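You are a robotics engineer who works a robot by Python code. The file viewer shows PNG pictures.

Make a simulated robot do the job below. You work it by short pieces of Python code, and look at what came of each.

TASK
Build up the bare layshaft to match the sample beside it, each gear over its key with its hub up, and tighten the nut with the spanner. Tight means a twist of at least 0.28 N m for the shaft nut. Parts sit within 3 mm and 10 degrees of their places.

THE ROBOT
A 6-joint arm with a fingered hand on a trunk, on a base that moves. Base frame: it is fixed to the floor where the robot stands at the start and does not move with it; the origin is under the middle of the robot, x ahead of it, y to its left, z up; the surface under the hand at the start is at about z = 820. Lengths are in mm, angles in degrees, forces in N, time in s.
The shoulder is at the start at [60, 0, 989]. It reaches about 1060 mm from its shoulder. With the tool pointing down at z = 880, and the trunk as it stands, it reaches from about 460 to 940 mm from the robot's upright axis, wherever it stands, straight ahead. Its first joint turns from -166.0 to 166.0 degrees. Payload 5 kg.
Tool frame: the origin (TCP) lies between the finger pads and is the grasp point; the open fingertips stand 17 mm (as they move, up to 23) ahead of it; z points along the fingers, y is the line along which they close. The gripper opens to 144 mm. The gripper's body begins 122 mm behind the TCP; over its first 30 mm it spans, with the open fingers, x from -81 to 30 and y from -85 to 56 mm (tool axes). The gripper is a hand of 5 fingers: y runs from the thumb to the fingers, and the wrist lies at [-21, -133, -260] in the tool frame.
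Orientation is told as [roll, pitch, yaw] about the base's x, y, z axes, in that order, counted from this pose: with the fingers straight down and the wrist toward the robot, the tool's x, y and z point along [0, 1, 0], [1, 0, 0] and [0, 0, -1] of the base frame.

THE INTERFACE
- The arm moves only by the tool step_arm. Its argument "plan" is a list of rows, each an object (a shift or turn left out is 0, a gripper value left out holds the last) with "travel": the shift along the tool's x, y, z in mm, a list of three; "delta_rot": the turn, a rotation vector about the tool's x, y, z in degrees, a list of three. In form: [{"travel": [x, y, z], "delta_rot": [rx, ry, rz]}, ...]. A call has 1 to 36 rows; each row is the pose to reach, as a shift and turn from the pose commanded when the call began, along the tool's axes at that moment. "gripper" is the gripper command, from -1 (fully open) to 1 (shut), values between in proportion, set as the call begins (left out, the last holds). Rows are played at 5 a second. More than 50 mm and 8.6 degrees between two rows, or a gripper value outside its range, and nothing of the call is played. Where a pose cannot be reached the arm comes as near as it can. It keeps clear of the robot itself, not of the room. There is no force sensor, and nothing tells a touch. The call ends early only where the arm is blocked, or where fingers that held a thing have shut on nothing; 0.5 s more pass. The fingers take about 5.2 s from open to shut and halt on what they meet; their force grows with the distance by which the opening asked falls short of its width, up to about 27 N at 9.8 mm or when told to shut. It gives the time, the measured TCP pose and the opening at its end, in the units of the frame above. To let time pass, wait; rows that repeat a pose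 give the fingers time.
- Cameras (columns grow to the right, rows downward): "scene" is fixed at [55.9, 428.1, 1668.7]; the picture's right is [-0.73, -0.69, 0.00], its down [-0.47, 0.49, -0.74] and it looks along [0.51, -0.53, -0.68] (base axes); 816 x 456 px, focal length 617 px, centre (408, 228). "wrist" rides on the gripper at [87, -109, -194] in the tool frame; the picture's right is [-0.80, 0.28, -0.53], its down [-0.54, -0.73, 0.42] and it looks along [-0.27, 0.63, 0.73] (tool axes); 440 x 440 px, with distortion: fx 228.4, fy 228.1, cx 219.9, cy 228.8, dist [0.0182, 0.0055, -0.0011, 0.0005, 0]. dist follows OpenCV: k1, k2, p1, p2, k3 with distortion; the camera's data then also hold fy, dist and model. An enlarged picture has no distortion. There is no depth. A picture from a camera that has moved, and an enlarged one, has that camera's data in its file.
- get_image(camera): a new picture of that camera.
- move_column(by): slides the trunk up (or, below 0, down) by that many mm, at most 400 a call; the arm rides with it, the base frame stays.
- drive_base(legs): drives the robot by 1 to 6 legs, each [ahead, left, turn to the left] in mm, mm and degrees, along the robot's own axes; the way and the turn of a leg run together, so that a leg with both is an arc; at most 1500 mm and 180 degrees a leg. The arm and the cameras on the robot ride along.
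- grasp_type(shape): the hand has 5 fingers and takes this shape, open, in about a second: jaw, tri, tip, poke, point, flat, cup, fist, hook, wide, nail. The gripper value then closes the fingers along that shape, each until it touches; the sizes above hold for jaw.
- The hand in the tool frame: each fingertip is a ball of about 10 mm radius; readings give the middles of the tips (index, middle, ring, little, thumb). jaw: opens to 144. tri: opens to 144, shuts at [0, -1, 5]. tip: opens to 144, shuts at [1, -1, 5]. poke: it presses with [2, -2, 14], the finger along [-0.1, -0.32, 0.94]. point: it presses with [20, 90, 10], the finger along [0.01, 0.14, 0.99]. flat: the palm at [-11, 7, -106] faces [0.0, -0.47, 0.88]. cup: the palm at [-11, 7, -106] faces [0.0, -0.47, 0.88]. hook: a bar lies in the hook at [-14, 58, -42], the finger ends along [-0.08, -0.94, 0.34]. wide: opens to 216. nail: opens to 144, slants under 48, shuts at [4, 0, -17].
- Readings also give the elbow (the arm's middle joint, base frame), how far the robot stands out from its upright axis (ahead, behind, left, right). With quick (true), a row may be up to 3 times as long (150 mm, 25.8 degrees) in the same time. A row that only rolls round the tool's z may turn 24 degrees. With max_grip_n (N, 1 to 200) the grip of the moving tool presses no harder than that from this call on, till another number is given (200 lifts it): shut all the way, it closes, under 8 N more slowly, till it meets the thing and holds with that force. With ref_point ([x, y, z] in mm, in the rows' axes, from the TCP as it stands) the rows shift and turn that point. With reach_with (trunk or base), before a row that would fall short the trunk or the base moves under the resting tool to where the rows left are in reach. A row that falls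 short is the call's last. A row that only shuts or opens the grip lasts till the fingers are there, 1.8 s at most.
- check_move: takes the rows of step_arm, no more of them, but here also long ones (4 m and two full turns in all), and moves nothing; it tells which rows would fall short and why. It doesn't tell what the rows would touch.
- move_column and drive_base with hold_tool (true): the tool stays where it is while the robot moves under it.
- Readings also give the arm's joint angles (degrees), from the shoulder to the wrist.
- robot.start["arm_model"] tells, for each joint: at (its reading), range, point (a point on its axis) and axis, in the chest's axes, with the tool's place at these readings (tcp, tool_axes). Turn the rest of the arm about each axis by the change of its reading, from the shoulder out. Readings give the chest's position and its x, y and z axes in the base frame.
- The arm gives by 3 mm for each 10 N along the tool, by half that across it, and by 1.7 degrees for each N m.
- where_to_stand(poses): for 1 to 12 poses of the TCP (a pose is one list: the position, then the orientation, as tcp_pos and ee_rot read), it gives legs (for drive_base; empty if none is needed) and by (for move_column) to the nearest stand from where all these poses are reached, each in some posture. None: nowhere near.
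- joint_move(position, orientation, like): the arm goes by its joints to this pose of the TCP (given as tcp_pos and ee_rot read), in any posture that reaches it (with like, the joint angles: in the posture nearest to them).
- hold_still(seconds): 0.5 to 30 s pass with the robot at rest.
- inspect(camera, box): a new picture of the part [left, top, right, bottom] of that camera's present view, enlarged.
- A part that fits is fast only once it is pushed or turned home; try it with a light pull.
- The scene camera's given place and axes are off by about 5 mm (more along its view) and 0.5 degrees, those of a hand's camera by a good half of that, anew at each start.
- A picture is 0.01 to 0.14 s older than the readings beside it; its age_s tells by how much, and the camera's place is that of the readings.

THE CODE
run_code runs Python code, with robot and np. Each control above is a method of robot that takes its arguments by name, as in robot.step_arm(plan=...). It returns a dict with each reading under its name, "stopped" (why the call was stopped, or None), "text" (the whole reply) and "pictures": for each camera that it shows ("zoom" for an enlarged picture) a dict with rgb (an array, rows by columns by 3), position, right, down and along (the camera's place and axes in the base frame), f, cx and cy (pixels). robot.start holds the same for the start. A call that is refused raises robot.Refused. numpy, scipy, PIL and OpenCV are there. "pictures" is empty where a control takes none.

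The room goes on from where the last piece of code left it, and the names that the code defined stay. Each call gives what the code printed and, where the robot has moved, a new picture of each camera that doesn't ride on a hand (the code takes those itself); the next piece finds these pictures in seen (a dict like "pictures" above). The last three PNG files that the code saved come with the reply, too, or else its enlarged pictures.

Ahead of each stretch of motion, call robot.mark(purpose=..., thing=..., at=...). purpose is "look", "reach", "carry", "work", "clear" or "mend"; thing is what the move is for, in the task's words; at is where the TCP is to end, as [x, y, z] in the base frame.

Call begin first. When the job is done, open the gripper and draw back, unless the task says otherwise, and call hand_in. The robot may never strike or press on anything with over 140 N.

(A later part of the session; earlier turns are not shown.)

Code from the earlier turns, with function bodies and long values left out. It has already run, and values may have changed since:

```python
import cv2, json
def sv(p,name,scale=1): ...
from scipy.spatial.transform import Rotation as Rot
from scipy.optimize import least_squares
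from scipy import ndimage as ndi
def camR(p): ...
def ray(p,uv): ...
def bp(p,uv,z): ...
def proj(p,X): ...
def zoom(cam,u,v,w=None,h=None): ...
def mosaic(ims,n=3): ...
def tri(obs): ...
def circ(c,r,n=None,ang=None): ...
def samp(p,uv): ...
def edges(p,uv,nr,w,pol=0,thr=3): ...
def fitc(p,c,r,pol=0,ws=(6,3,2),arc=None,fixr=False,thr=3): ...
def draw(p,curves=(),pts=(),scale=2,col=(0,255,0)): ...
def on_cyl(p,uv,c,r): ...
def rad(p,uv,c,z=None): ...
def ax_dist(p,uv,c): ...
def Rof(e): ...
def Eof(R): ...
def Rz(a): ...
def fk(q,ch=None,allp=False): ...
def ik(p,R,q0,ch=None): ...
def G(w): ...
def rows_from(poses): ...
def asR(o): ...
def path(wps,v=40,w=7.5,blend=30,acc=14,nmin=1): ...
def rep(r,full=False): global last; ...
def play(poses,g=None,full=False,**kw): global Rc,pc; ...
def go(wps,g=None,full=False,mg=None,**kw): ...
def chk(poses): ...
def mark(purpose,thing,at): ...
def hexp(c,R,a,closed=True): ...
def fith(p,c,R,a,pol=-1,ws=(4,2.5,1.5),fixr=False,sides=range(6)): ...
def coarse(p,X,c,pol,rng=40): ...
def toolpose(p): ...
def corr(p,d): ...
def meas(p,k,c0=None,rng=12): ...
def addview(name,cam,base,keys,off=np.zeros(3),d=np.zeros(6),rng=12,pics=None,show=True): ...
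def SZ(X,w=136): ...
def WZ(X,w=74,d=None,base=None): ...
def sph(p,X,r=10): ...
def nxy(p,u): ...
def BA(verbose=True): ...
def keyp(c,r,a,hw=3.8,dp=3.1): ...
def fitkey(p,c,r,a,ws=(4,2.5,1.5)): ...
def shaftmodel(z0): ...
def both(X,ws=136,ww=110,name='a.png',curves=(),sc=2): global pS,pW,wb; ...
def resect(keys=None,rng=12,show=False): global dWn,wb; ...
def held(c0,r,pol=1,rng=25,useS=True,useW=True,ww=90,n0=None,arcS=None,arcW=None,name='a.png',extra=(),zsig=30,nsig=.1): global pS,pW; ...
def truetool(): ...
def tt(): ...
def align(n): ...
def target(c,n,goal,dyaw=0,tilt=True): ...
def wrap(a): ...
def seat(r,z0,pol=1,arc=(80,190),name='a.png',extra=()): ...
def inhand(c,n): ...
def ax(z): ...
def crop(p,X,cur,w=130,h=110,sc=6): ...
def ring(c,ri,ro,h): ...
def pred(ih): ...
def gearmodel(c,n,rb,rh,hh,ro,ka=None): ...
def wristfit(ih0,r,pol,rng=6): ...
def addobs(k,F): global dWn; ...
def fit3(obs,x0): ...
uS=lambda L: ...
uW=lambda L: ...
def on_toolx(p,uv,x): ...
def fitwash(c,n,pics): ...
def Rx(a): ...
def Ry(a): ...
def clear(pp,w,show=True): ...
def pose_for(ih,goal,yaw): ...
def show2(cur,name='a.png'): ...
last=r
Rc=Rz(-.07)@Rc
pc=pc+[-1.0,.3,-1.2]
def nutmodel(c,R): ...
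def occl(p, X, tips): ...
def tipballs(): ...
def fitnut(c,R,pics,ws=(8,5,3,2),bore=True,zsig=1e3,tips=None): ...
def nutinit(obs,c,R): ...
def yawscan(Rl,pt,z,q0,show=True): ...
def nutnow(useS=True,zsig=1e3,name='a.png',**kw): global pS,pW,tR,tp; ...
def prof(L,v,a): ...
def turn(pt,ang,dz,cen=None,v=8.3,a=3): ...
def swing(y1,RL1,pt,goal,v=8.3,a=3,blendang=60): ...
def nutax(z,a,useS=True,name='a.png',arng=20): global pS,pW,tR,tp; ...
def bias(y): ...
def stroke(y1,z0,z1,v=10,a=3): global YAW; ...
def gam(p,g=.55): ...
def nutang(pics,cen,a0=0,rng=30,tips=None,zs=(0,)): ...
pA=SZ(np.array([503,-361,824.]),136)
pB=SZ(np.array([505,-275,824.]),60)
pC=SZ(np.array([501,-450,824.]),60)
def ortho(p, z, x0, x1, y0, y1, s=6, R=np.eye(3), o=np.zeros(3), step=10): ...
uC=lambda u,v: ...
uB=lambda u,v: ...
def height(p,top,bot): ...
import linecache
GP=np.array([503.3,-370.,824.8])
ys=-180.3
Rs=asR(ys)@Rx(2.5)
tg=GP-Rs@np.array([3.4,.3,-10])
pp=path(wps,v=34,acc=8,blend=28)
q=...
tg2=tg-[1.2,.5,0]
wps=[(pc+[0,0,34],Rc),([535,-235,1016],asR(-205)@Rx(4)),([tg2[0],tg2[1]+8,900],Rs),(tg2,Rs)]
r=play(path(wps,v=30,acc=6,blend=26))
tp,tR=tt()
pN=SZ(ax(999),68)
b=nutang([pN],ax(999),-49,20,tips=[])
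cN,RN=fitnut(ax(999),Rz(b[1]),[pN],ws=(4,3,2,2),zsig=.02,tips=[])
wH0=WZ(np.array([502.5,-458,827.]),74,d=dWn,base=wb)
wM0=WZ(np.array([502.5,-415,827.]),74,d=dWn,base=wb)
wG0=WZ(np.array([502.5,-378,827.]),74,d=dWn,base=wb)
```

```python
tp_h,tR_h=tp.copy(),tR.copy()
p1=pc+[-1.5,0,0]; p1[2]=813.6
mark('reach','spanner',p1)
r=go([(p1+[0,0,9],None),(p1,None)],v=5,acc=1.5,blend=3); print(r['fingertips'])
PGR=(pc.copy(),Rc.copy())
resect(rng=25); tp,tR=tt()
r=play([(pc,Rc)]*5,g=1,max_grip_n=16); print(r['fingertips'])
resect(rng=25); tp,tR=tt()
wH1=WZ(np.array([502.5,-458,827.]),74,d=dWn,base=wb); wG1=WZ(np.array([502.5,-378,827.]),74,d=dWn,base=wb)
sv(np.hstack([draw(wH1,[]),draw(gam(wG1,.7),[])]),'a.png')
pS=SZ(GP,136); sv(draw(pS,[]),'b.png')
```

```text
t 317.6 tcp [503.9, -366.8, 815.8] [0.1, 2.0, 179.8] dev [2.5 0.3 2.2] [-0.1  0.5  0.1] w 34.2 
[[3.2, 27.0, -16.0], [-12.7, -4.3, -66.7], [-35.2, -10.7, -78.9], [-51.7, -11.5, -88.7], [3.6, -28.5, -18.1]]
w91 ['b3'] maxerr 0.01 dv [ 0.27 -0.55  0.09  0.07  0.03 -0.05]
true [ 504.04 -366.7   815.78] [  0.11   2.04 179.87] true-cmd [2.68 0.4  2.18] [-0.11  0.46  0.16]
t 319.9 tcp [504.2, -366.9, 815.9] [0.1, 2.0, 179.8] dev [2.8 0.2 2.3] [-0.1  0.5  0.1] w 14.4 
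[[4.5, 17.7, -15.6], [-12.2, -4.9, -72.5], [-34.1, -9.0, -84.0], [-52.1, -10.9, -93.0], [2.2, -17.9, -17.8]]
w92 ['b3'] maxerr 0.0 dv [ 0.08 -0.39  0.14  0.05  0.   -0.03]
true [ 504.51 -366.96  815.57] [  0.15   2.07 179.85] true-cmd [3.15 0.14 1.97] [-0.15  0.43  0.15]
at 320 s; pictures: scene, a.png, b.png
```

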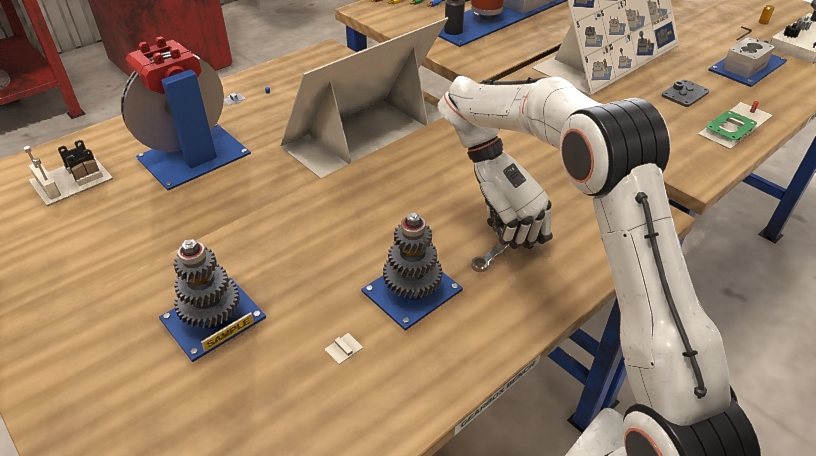

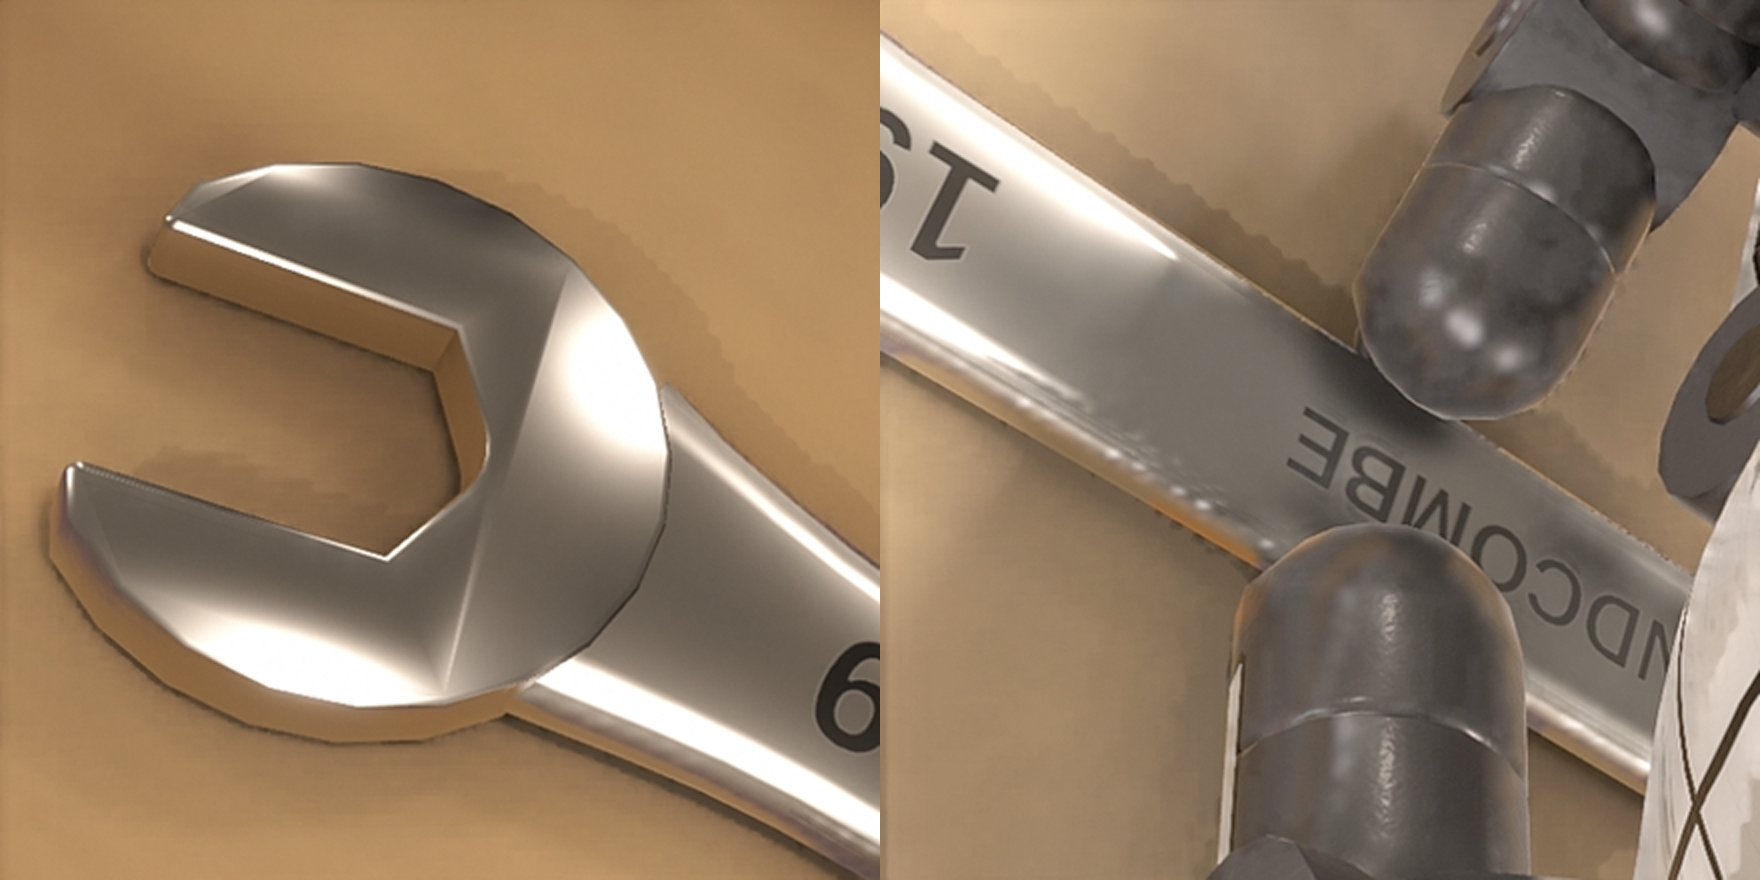

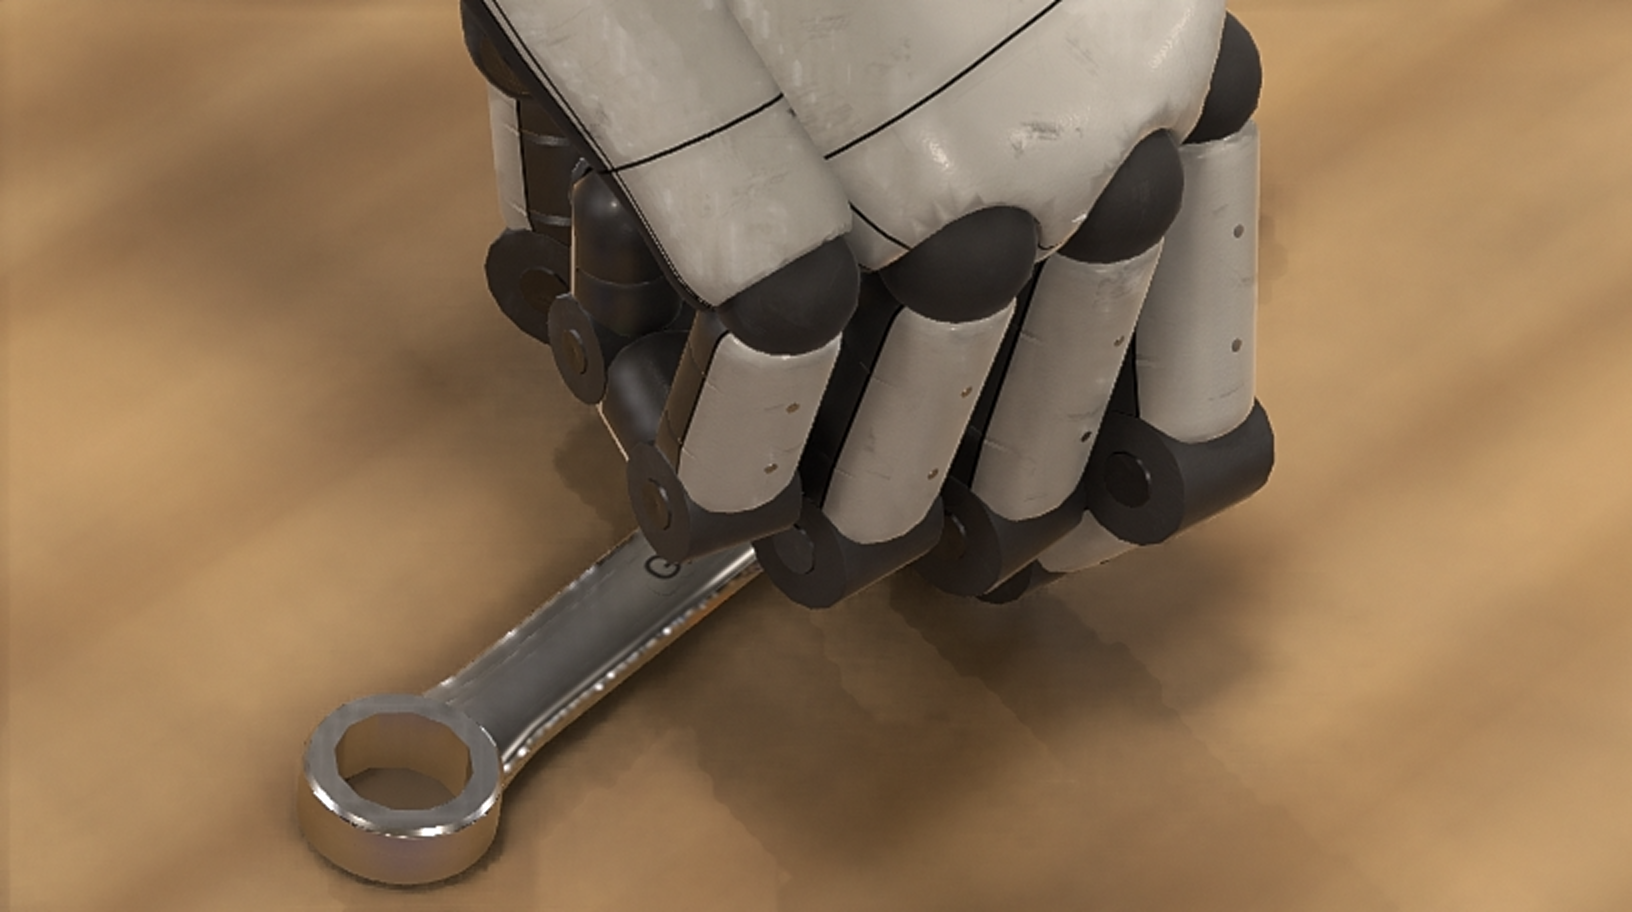

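```python
tp1,tR1=tp.copy(),tR.copy()
HT=tR.T@(np.array([502.5,-458,827.])-tp); GT=tR.T@(np.array([502.5,-378,827.])-tp)
mark('carry','spanner',[488,-228,985])
r=go([(pc+[0,0,14],None)],v=3.5,acc=1); print(r['fingertips'])
resect(rng=25); tp,tR=tt()
wH2=WZ(tp+tR@HT,74,d=dWn,base=wb); wG2=WZ(tp+tR@GT,74,d=dWn,base=wb)
sv(np.hstack([draw(wH2,[]),draw(gam(wG2,.7),[])]),'a.png')
pS=SZ(GP+[0,15,0],136); sv(draw(pS,[]),'b.png')
```

```text
t 321.8 tcp [503.1, -366.8, 829.4] [0.2, 2.2, 180.0] dev [1.7 0.3 1.8] [-0.2  0.3  0.3] w 11.6 
[[3.9, 16.7, -15.5], [-12.2, -4.9, -72.5], [-34.1, -9.0, -84.0], [-52.1, -10.9, -93.0], [3.4, -17.3, -17.1]]
w93 ['b3'] maxerr 0.01 dv [ 0.71 -1.66  0.09  0.14  0.07 -0.1 ]
true [ 504.18 -368.02  828.81] [  0.07   2.1  179.93] true-cmd [ 2.83 -0.92  1.21] [-0.07  0.4   0.23]
at 322 s; pictures: scene, a.png, b.png
```

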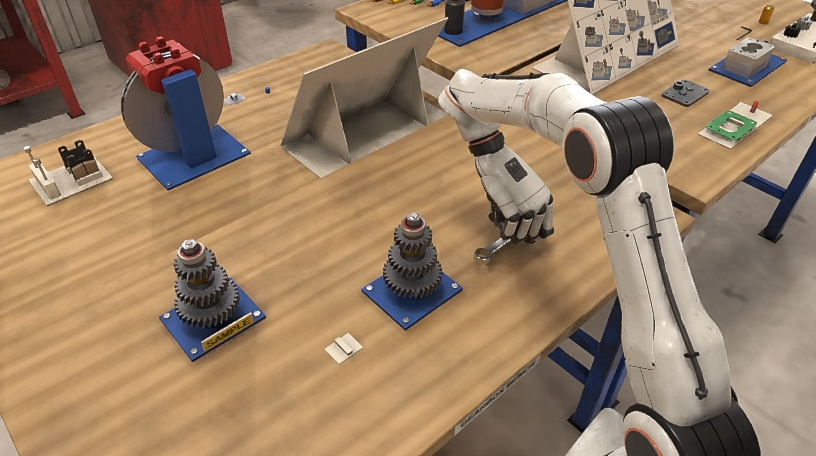

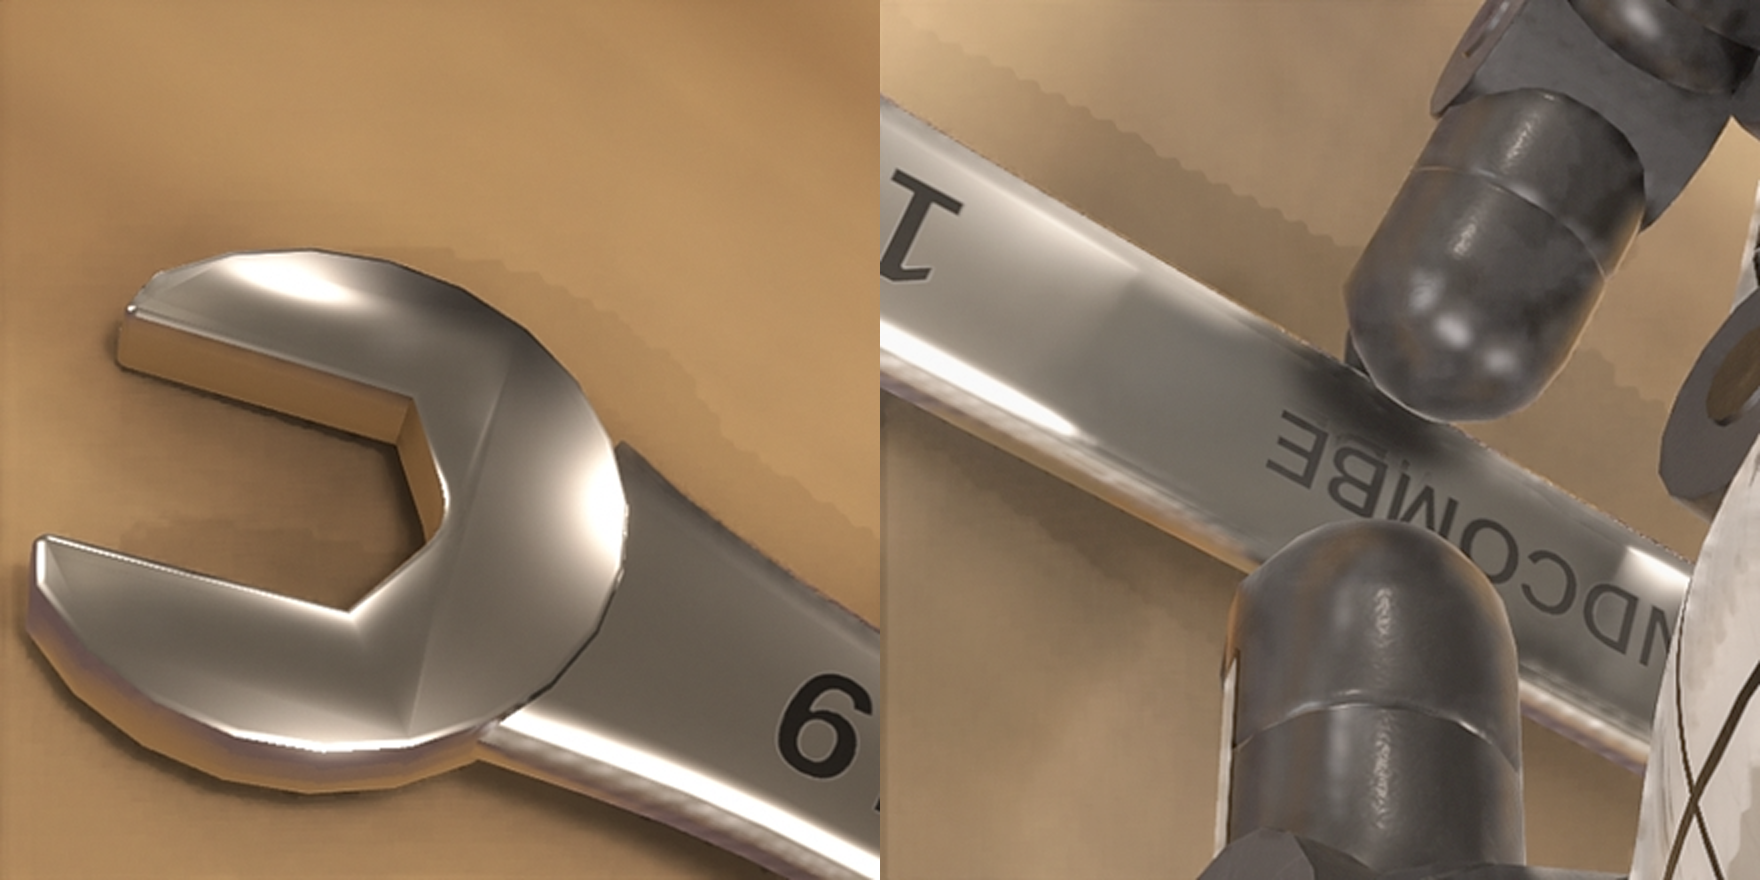

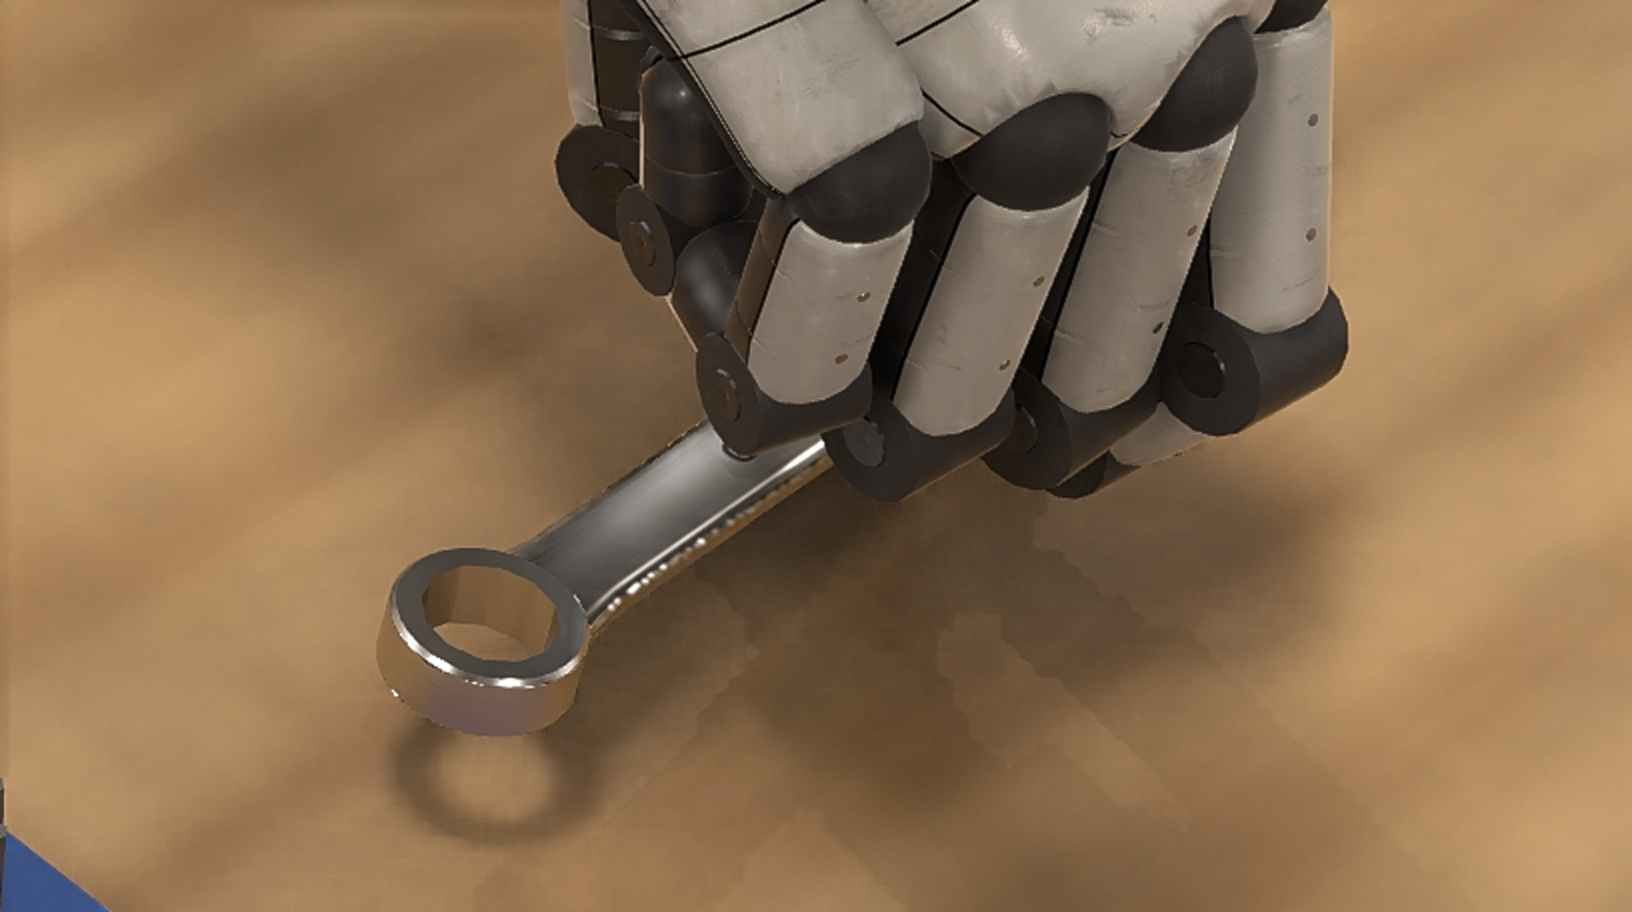

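```python
pS2=pS; tp2,tR2=tp.copy(),tR.copy()
h=lambda *a: np.array(a,float)/2
K1=bp(wH1,h((170,218),(459,326),(386,559),(77,464),(276,164),(357,163),(272,690),(358,708),(666,383),(521,686)),827.5); print(K1.round(2))
K0=bp(wH0,h((202,249),(473,345),(404,567),(117,484)),827.5); print(K0.round(2))
for K in (K0,K1):
    a=K[0]-K[1]; b=K[3]-K[2]; print(np.degrees(np.arctan2(a[1],a[0])),np.degrees(np.arctan2(b[1],b[0])),np.linalg.norm(K[1]-K[2]),np.linalg.norm(K[0]-K[3]),np.linalg.norm(a),np.linalg.norm(b))
print('thick',height(wH1,h(458,327),h(436,373)),height(wH0,h(472,346),h(452,385)))
Bt=bp(wH1,h((160,277),(436,373)),820.06); a=Bt[0]-Bt[1]; print(Bt,np.degrees(np.arctan2(a[1],a[0])))
sv(np.hstack([ortho(wH1,827.5,478,530,-487,-435,17,step=5),ortho(wH2,827.5,478,530,-487,-435,17,step=5)]),'a.png')
```

```text
[[ 498.87 -481.7   827.5 ]
 [ 493.76 -461.39  827.5 ]
 [ 513.13 -456.23  827.5 ]
 [ 518.77 -476.25  827.5 ]
 [ 490.33 -478.48  827.5 ]
 [ 486.47 -474.11  827.5 ]
 [ 525.81 -457.5   827.5 ]
 [ 523.85 -452.16  827.5 ]
 [ 488.27 -446.53  827.5 ]
 [ 516.26 -443.67  827.5 ]]
[[ 499.12 -480.14  827.5 ]
 [ 494.02 -459.97  827.5 ]
 [ 513.28 -454.75  827.5 ]
 [ 518.9  -474.53  827.5 ]]
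-75.8102746913181 -74.13618170340129 19.94817127201242 20.55441132752164 20.803883658181096 20.55829815717324
-75.90226659985416 -74.27346647770617 20.041114645000015 20.6349926904408 20.945908592178945 20.797538867725777
thick (array([ 493.92, -461.07,  820.06]), array([ 493.94, -461.4 ,  827.6 ])) (array([ 494.07, -459.76,  820.06]), array([ 494.09, -459.99,  827.39]))
[[ 499.26 -480.76  820.06]
 [ 493.92 -461.07  820.06]] -74.83121811773364
at 322 s; pictures: a.png
```

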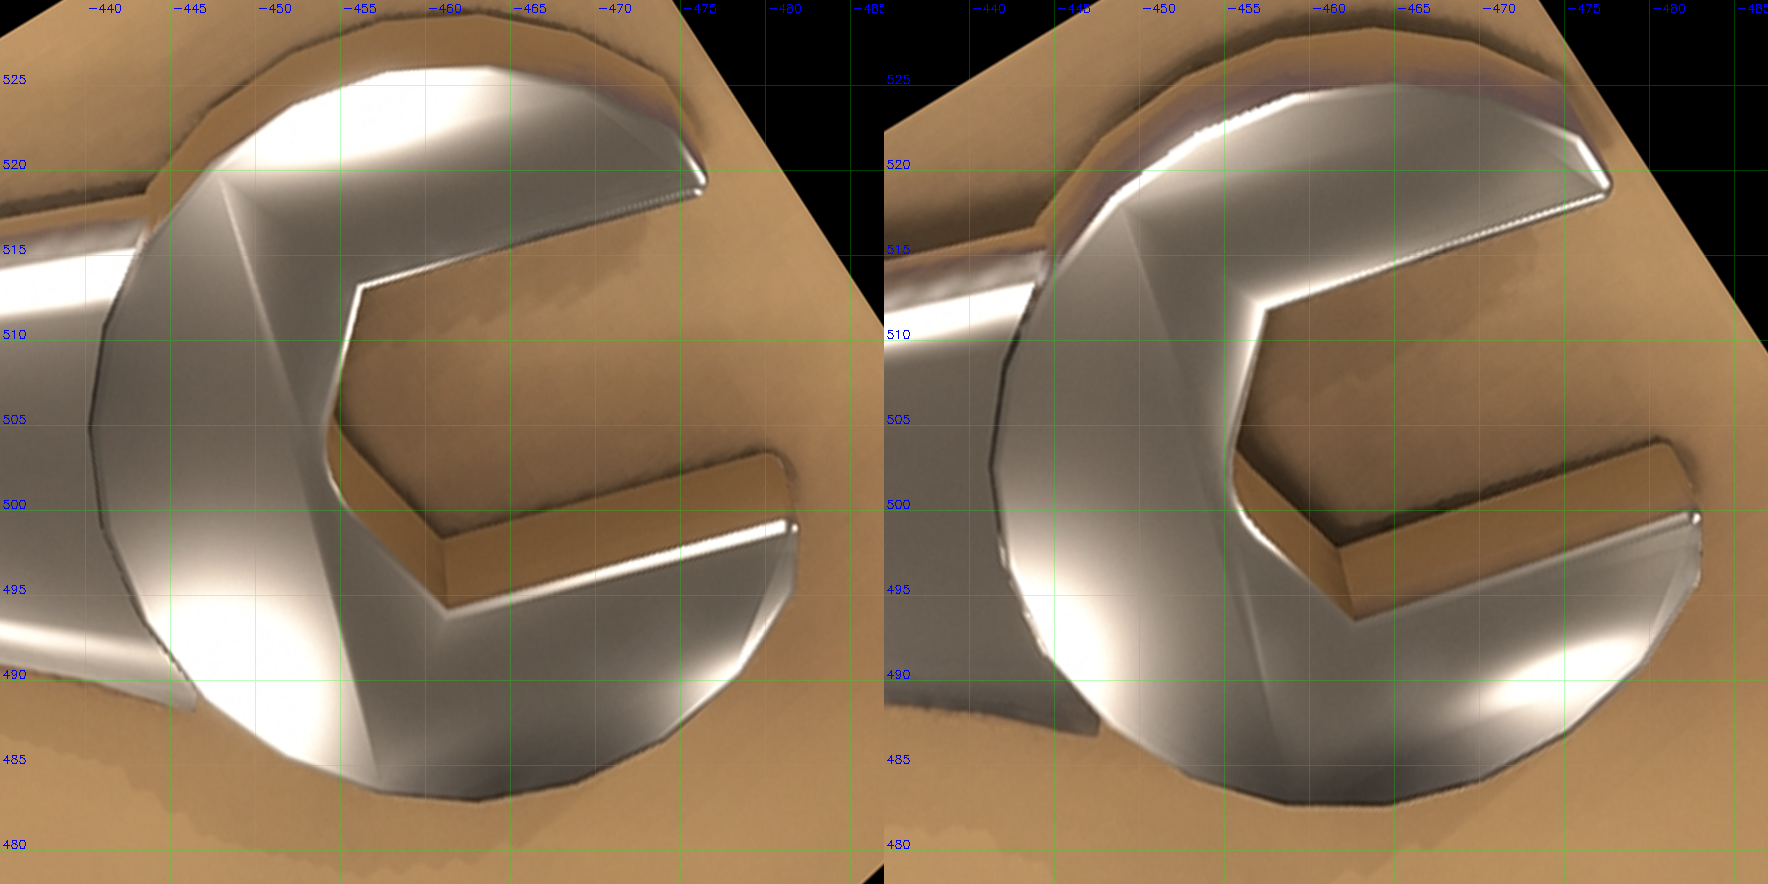

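```python
o2=lambda L: np.array([[530-v/17,-435-u/17,827.5] for u,v in L])
inner=o2([(700,195),(362,291),(330,420),(328,462),(346,503),(448,609),(790,531)])
outer=o2([(797,590),(742,672),(668,738),(578,783),(478,801),(378,792),(283,755),(200,696),(143,617),(103,526),(89,428),(103,328),(146,240),(210,163),(293,104),(386,71),(487,66),(585,88),(675,131)])
s_=least_squares(lambda q:np.hypot(outer[:,0]-q[0],outer[:,1]-q[1])-q[2],[504,-462,21]); print('disc',s_.x,np.abs(s_.fun).max())
a=inner[0]-inner[1]; b=inner[6]-inner[5]; aj=np.mean([np.degrees(np.arctan2(v[1],v[0])) for v in (a,b)]); print([np.degrees(np.arctan2(v[1],v[0])) for v in (a,b)])
RM=Rz(aj); OM=(inner[1]+inner[5])/2+RM[:,0]*5.6      # origin: nut centre when home, on the head's top face
MI=(inner-OM)@RM; MO=(outer-OM)@RM; print(OM,aj); print(MI.round(2))
POLY=np.vstack([MI,MO,MI[:1]]); TH=7.4
shd=RM.T@Rz(aj-15)[:,0]   # shank direction in the model
def spmodel(c,R):
    return [c+POLY@R.T,c+(POLY-[0,0,TH])@R.T,c+circ(RINGM,10.9)@R.T]
# ring centre from the untouched scene picture
fr=fitc(pB,[504,-262.5,831.5],10.8); print('ring',fr['c'],fr['r'],fr['n'])
def spsamples(c,R,p):
    v=R.T@(p['position']-c); X=[];T=[];Wt=[]
    sg=np.sign(np.sum(POLY[:-1,0]*POLY[1:,1]-POLY[1:,0]*POLY[:-1,1]))
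    for i in range(len(POLY)-1):
        a,b=POLY[i],POLY[i+1]; d=b-a; L=np.linalg.norm(d); n=sg*np.array([d[1],-d[0],0])/L; f=n@(v-a)/np.linalg.norm(v)
        t=np.linspace(.15,.85,max(int(L/.8),2))[:,None]; P=a*(1-t)+b*t
        neck=((a+b)/2@shd<0) and abs(np.cross(shd,(a+b)/2)[2])<15.5
        X.append(P);T.append(np.tile(d,(len(P),1)));Wt.append(np.full(len(P),.5 if f>0 else 1))
        if f>.12 and not neck: X.append(P-[0,0,TH]);T.append(np.tile(d,(len(P),1)));Wt.append(np.full(len(P),.5))
    return np.vstack(X),np.vstack(T),np.concatenate(Wt)
def patch(p,c,R,cen,hw,s=10):
    g=np.stack(np.meshgrid(np.arange(-hw[0],hw[0],1/s),np.arange(-hw[1],hw[1],1/s)),-1); nn=np.cross([0,0,1],shd)
    P=cen+g[...,:1]*shd+g[...,1:]*nn; uv=proj(p,c+P.reshape(-1,3)@R.T).reshape(*g.shape).astype(np.float32)-.5
    im=np.log(cv2.remap(np.asarray(p['rgb'],np.float32).mean(2),uv[...,0],uv[...,1],cv2.INTER_CUBIC,borderMode=cv2.BORDER_REPLICATE).clip(0)+8); return (im-ndi.gaussian_filter(im,12)).astype(np.float32)
TX={'19':((np.array([502.2,-418.3,826.9])-OM)@RM,(8,6)),'BE':((np.array([503.0,-375.8,827.3])-OM)@RM,(6,3.6))}
def txmatch(p,c,R,k,rng=4):
    cen,hw=TX[k]; big=patch(p,c,R,cen,(hw[0]+rng,hw[1]+rng)); m=cv2.matchTemplate(big,TMPL[k],cv2.TM_CCOEFF_NORMED); j,i=np.unravel_index(m.argmax(),m.shape)
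    sub=lambda a,b,c_:(a-c_)/(2*(a-2*b+c_))
    di=sub(*m[j,i-1:i+2]) if 0<i<m.shape[1]-1 else 0; dj=sub(*m[j-1:j+2,i]) if 0<j<m.shape[0]-1 else 0
    P=cen+((i+di)/10-rng)*shd+((j+dj)/10-rng)*np.cross([0,0,1],shd); return proj(p,c+R@P),m.max()
def fitsp(c,R,pics,txs=(),pts=(),ws=(8,5,3,2),prior=None,mask=None,quiet=False):
    c=np.array(c,float)
    for w in ws:
        obs=[]; PT=list(pts); sc=[]
        for p in pics:
            X,T,Wt=spsamples(c,R,p)
            if mask: k=mask(p,c+X@R.T); X,T,Wt=X[k],T[k],Wt[k]
            uv=proj(p,c+X@R.T); t_=proj(p,c+(X+T*1e-3)@R.T)-uv; t_/=np.linalg.norm(t_,axis=1)[:,None]; nr=np.c_[t_[:,1],-t_[:,0]]
            mm=np.linalg.norm(p['position']-c)/p['f']; e,ok=edges(p,uv,nr,max(w*.16/mm,1.5),0,thr=4); obs.append((p,X[ok],e[ok],nr[ok],mm*Wt[ok]))
        for p,k in txs:
            uv,m=txmatch(p,c,R,k); sc.append(round(float(m),2))
            if m>.45: PT.append((p,TX[k][0],uv,4))
        def f(x):
            R2=Rot.from_rotvec(x[3:]).as_matrix()@R; c2=c+x[:3]
            r=[((proj(p,c2+X@R2.T)-e)*nr).sum(1)*mm for p,X,e,nr,mm in obs if len(X)>1]
            r+=[np.repeat((proj(p,c2+R2@X)-uv)*np.linalg.norm(p['position']-c)/p['f'],wt*wt) for p,X,uv,wt in PT]
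            if prior: r.append(prior(c2,R2))
            return np.concatenate(r)
        s=least_squares(f,np.zeros(6),loss='soft_l1',f_scale=.1,x_scale=[1,1,1,.02,.02,.02]); c=c+s.x[:3]; R=Rot.from_rotvec(s.x[3:]).as_matrix()@R
    if not quiet: spinfo(c,R,'n %s med %.3f tx %s'%([len(o[1]) for o in obs],np.median(np.abs(s.fun)),sc))
    return c,R
def spinfo(c,R,extra=''):
    tp,tR=truetool(); d=R@shd; n=R@np.cross([0,0,1],shd); dt=tR.T@d; nt=tR.T@n; g=tR.T@(c-93*d-tp)
    print('sp',c.round(2),'jaw',np.degrees(np.arctan2(R[1,0],R[0,0])).round(2),'pitch(up)',np.degrees(np.arcsin(d[2])).round(2),'roll',np.degrees(np.arcsin(n[2])).round(2),'| tool',(tR.T@(c-tp)).round(2),'grip',g.round(2),'yaw/pitch/roll',np.degrees(np.arcsin([dt[1],-dt[2],-nt[2]])).round(2),extra)
flat=lambda c2,R2: np.r_[np.repeat(c2[2]-827.5,100),np.repeat((R2@shd)[2]+.0096,100)*100,np.repeat((R2@np.cross([0,0,1],shd))[2],100)*100]
RINGM=np.zeros(3)
cA,RA=fitsp(OM+[-1.7,1,0],RM,[pC],prior=flat); RINGM=RA.T@(fr['c']-cA); print('ring in model',RINGM,RINGM@shd)
c0_,R0_=fitsp(OM+[.2,1.5,0],RM,[wH0],prior=flat)
TMPL={'19':patch(wM0,c0_,R0_,*TX['19']),'BE':patch(wG0,c0_,R0_,*TX['BE'])}
for k in TX:
    uv,m=txmatch(pA,cA,RA,k); o1=R0_.T@(wM0['position']-c0_); d1=TX[k][0]-o1; o2_=RA.T@(pA['position']-cA); d2=RA.T@ray(pA,uv)[0]
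    s=np.linalg.lstsq(np.c_[d1,-d2],o2_-o1,rcond=None)[0]; print(k,m,TX[k][0],o1+s[0]*d1,o2_+s[1]*d2); TX[k]=(o1+s[0]*d1,TX[k][1])
TMPL={'19':patch(wM0,c0_,R0_,*TX['19']),'BE':patch(wG0,c0_,R0_,*TX['BE'])}
Ri=Rot.from_rotvec(np.radians(6)*np.array([1,0,0])).as_matrix()@Rz(aj+2)
c2_,R2_=fitsp(OM+[0,0,2],Ri,[wH2],[(wG2,'BE')],ws=(14,10,8,5,3,2))
c2_,R2_=fitsp(c2_,R2_,[wH2],[(wG2,'BE')],pts=[(dict(pS2,position=pS2['position']+[1.7,-1,0]),RINGM,h(489,613),4)],ws=(5,3,2))
sv(np.hstack([draw(pS2,spmodel(c2_-[1.7,-1,0],R2_))[16:896,116:1116],draw(wH2,spmodel(c2_,R2_))]),'a.png')
```

```text
disc [ 504.53 -462.08   21.72] 0.19072850530725916
[np.float64(-74.14419867736146), np.float64(-77.15229514128241)]
[ 504.92 -464.25  827.5 ] -75.64824690932193
[[ 14.93  10.23   0.  ]
 [ -5.73   9.69   0.  ]
 [ -9.44   2.8    0.  ]
 [-10.16   0.44   0.  ]
 [ -9.74  -2.16   0.  ]
 [ -5.47  -9.69   0.  ]
 [ 15.16 -10.23   0.  ]]
ring [ 504.05 -262.44  831.5 ] 10.622758527639196 73
sp [ 502.84 -463.46  827.5 ] jaw -75.68 pitch(up) -0.55 roll -0.0 | tool [95.44  1.27  1.38] grip [2.45 0.24 0.41] yaw/pitch/roll [ 0.63 -0.6  -2.1 ] n [235] med 0.001 tx []
ring in model [-194.52   50.89    2.07] -201.05890534695217
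sp [ 505.08 -462.88  827.5 ] jaw -75.65 pitch(up) -0.55 roll 0.0 | tool [94.85 -0.97  1.47] grip [ 1.86 -1.94  0.49] yaw/pitch/roll [ 0.6 -0.6 -2.1] n [245] med 0.003 tx []
19 0.8820819 [-45.19   8.76  -0.6 ] [-45.03   9.    -0.06] [-45.18   9.3   -0.16]
BE 0.86281884 [-86.16  20.07  -0.2 ] [-86.04  20.16   0.05] [-86.31  20.79  -0.07]
sp [ 505.26 -465.45  829.29] jaw -75.82 pitch(up) -7.71 roll 2.16 | tool [97.43 -1.22 -0.32] grip [  5.29  -3.03 -12.84] yaw/pitch/roll [ 1.12 -7.74  0.06] n [230] med 0.050 tx [0.89]
sp [ 505.95 -465.3   830.79] jaw -75.09 pitch(up) -6.05 roll 3.31 | tool [97.27 -1.96 -1.79] grip [  4.8   -2.41 -11.7 ] yaw/pitch/roll [ 0.28 -6.12  1.22] n [229] med 0.064 tx [0.89]
at 322 s; pictures: a.png
```

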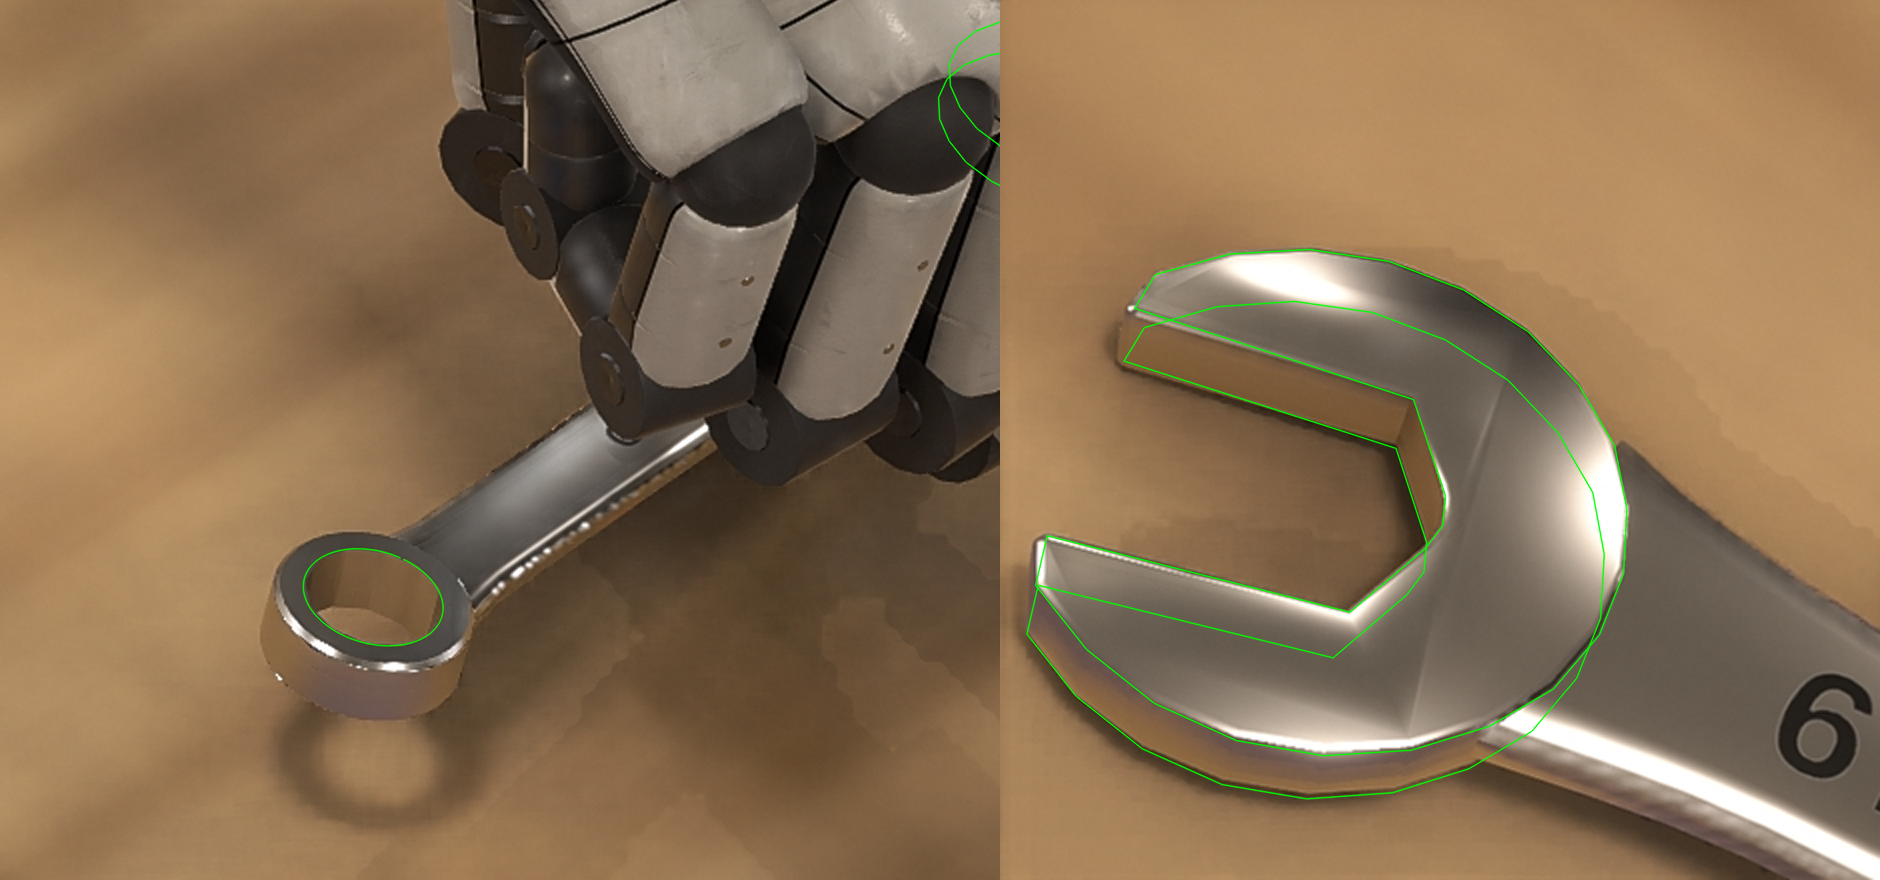

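```python
gp=np.array([3.6,0,-9.])
R3=Rc@Ry(6); print((R3@[1,0,0]))
p3=pc+Rc@gp+[0,0,12]-R3@gp
cT,RT=tR.T@(c2_-tp),tR.T@R2_
r=go([(p3,R3)],v=4,w=1.5,acc=1.2); print(r['fingertips'])
def look_sp(ws=(14,10,8,5,3,2)):
    global tp,tR,wH,wG,wM,cT,RT,cS,RS
    resect(rng=25); tp,tR=tt(); c=tp+tR@cT; R=tR@RT
    wH=WZ(c,74,d=dWn,base=wb); wG=WZ(c+R@TX['BE'][0],74,d=dWn,base=wb); wM=WZ(c+R@TX['19'][0],74,d=dWn,base=wb)
    cS,RS=fitsp(c,R,[wH],[(wG,'BE'),(wM,'19')],ws=ws); return c,R
cp,Rp=look_sp()
pS=SZ(cS+RS@RINGM*.8,136)
sv(np.hstack([draw(pS,spmodel(cp-[1.7,-1,0],Rp))[16:896,316:1316],draw(wH,spmodel(cp,Rp))]),'a.png')
```

```text
[-0.01 -0.99  0.1 ]
t 323.9 tcp [502.7, -367.4, 840.7] [5.9, 2.0, 179.8] dev [1.3 0.7 1.4] [0.1 0.5 0.1] w 10.9 
[[3.9, 16.7, -15.5], [-12.5, -4.7, -79.2], [-36.1, -6.7, -90.3], [-51.8, -9.0, -97.0], [3.7, -16.1, -17.1]]
w94 ['b3'] maxerr 0.01 dv [ 1.01 -0.97 -0.02  0.09  0.1  -0.1 ]
true [ 503.32 -367.9   840.73] [  6.01   1.92 179.82] true-cmd [1.96 0.17 1.46] [-0.01  0.58  0.12]
sp [ 510.6  -464.83  851.76] jaw -77.69 pitch(up) 0.75 roll -56.58 | tool [97.5  -7.94 -0.56] grip [ 5.15 -1.23 -9.29] yaw/pitch/roll [ -4.14  -5.38 -57.67] n [78] med 0.049 tx [0.64, 0.81]
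at 324 s; pictures: scene, a.png
```

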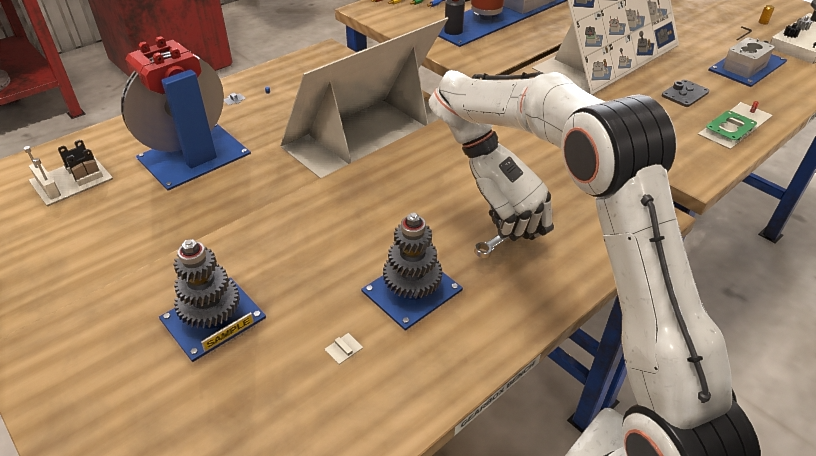

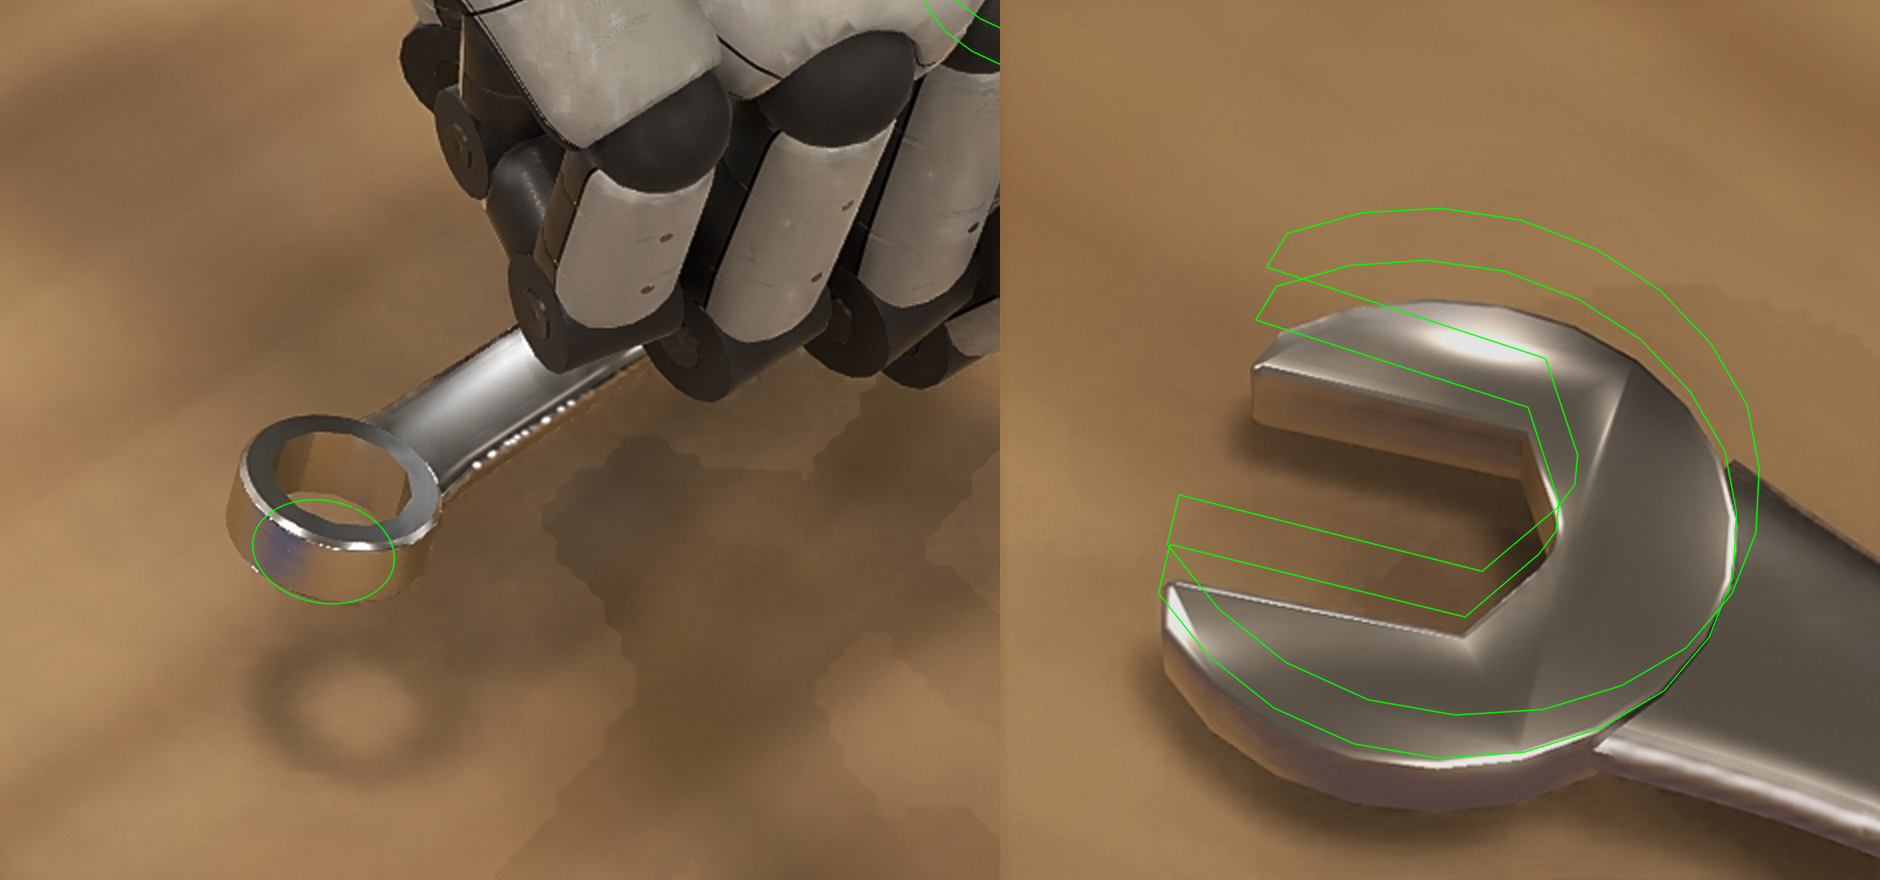

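```python
def shiftS(p): return dict(p,position=p['position']+[1.7,-1,0])
def manual(P,c,R):
    def f(x):
        R2=Rot.from_rotvec(x[3:]).as_matrix()@R; return np.concatenate([(proj(p,c+x[:3]+R2@X)-uv)*np.linalg.norm(p['position']-c)/p['f'] for p,X,uv,w in P])
    s=least_squares(f,np.zeros(6),x_scale=[1,1,1,.02,.02,.02]); print('res',np.abs(s.fun).max().round(2)); return c+s.x[:3],Rot.from_rotvec(s.x[3:]).as_matrix()@R
ringobs=(shiftS(pS),RINGM,uS((342,478)),4)
P=[(wH,MI[0],uW((1172,583)),1),(wH,MI[1],uW((1464,634)),1),(wH,MI[5],uW((1525,432)),1),(wH,MI[6],uW((1259,369)),1),ringobs]
c3,R3_=manual(P,cp,Rp); spinfo(c3,R3_)
c3,R3_=fitsp(c3,R3_,[wH],[(wG,'BE'),(wM,'19')],pts=[ringobs])
fitsp(c3,R3_,[wH],[(wG,'BE'),(wM,'19')])
sv(np.hstack([draw(wH,spmodel(c3,R3_)),draw(gam(wG,.7),[])]),'a.png')
print('lowest',min(x[:,2].min() for x in spmodel(c3,R3_)))
```

```text
res 0.15
sp [ 504.28 -464.2   839.57] jaw -75.33 pitch(up) -8.07 roll 2.75 | tool [95.65 -1.22 11.28] grip [  5.44  -2.06 -11.32] yaw/pitch/roll [  0.52 -14.06   0.76] 
sp [ 504.43 -464.15  839.93] jaw -75.31 pitch(up) -7.97 roll 2.99 | tool [95.63 -1.38 10.92] grip [  5.38  -2.17 -11.53] yaw/pitch/roll [  0.49 -13.97   1.  ] n [207] med 0.082 tx [0.89, 0.97]
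sp [ 504.37 -464.14  839.89] jaw -75.7 pitch(up) -8.35 roll 2.83 | tool [95.62 -1.32 10.95] grip [  5.53  -2.77 -12.07] yaw/pitch/roll [  0.9  -14.33   0.8 ] n [224] med 0.061 tx [0.89, 0.97]
lowest 829.6573406199336
at 324 s; pictures: a.png
```

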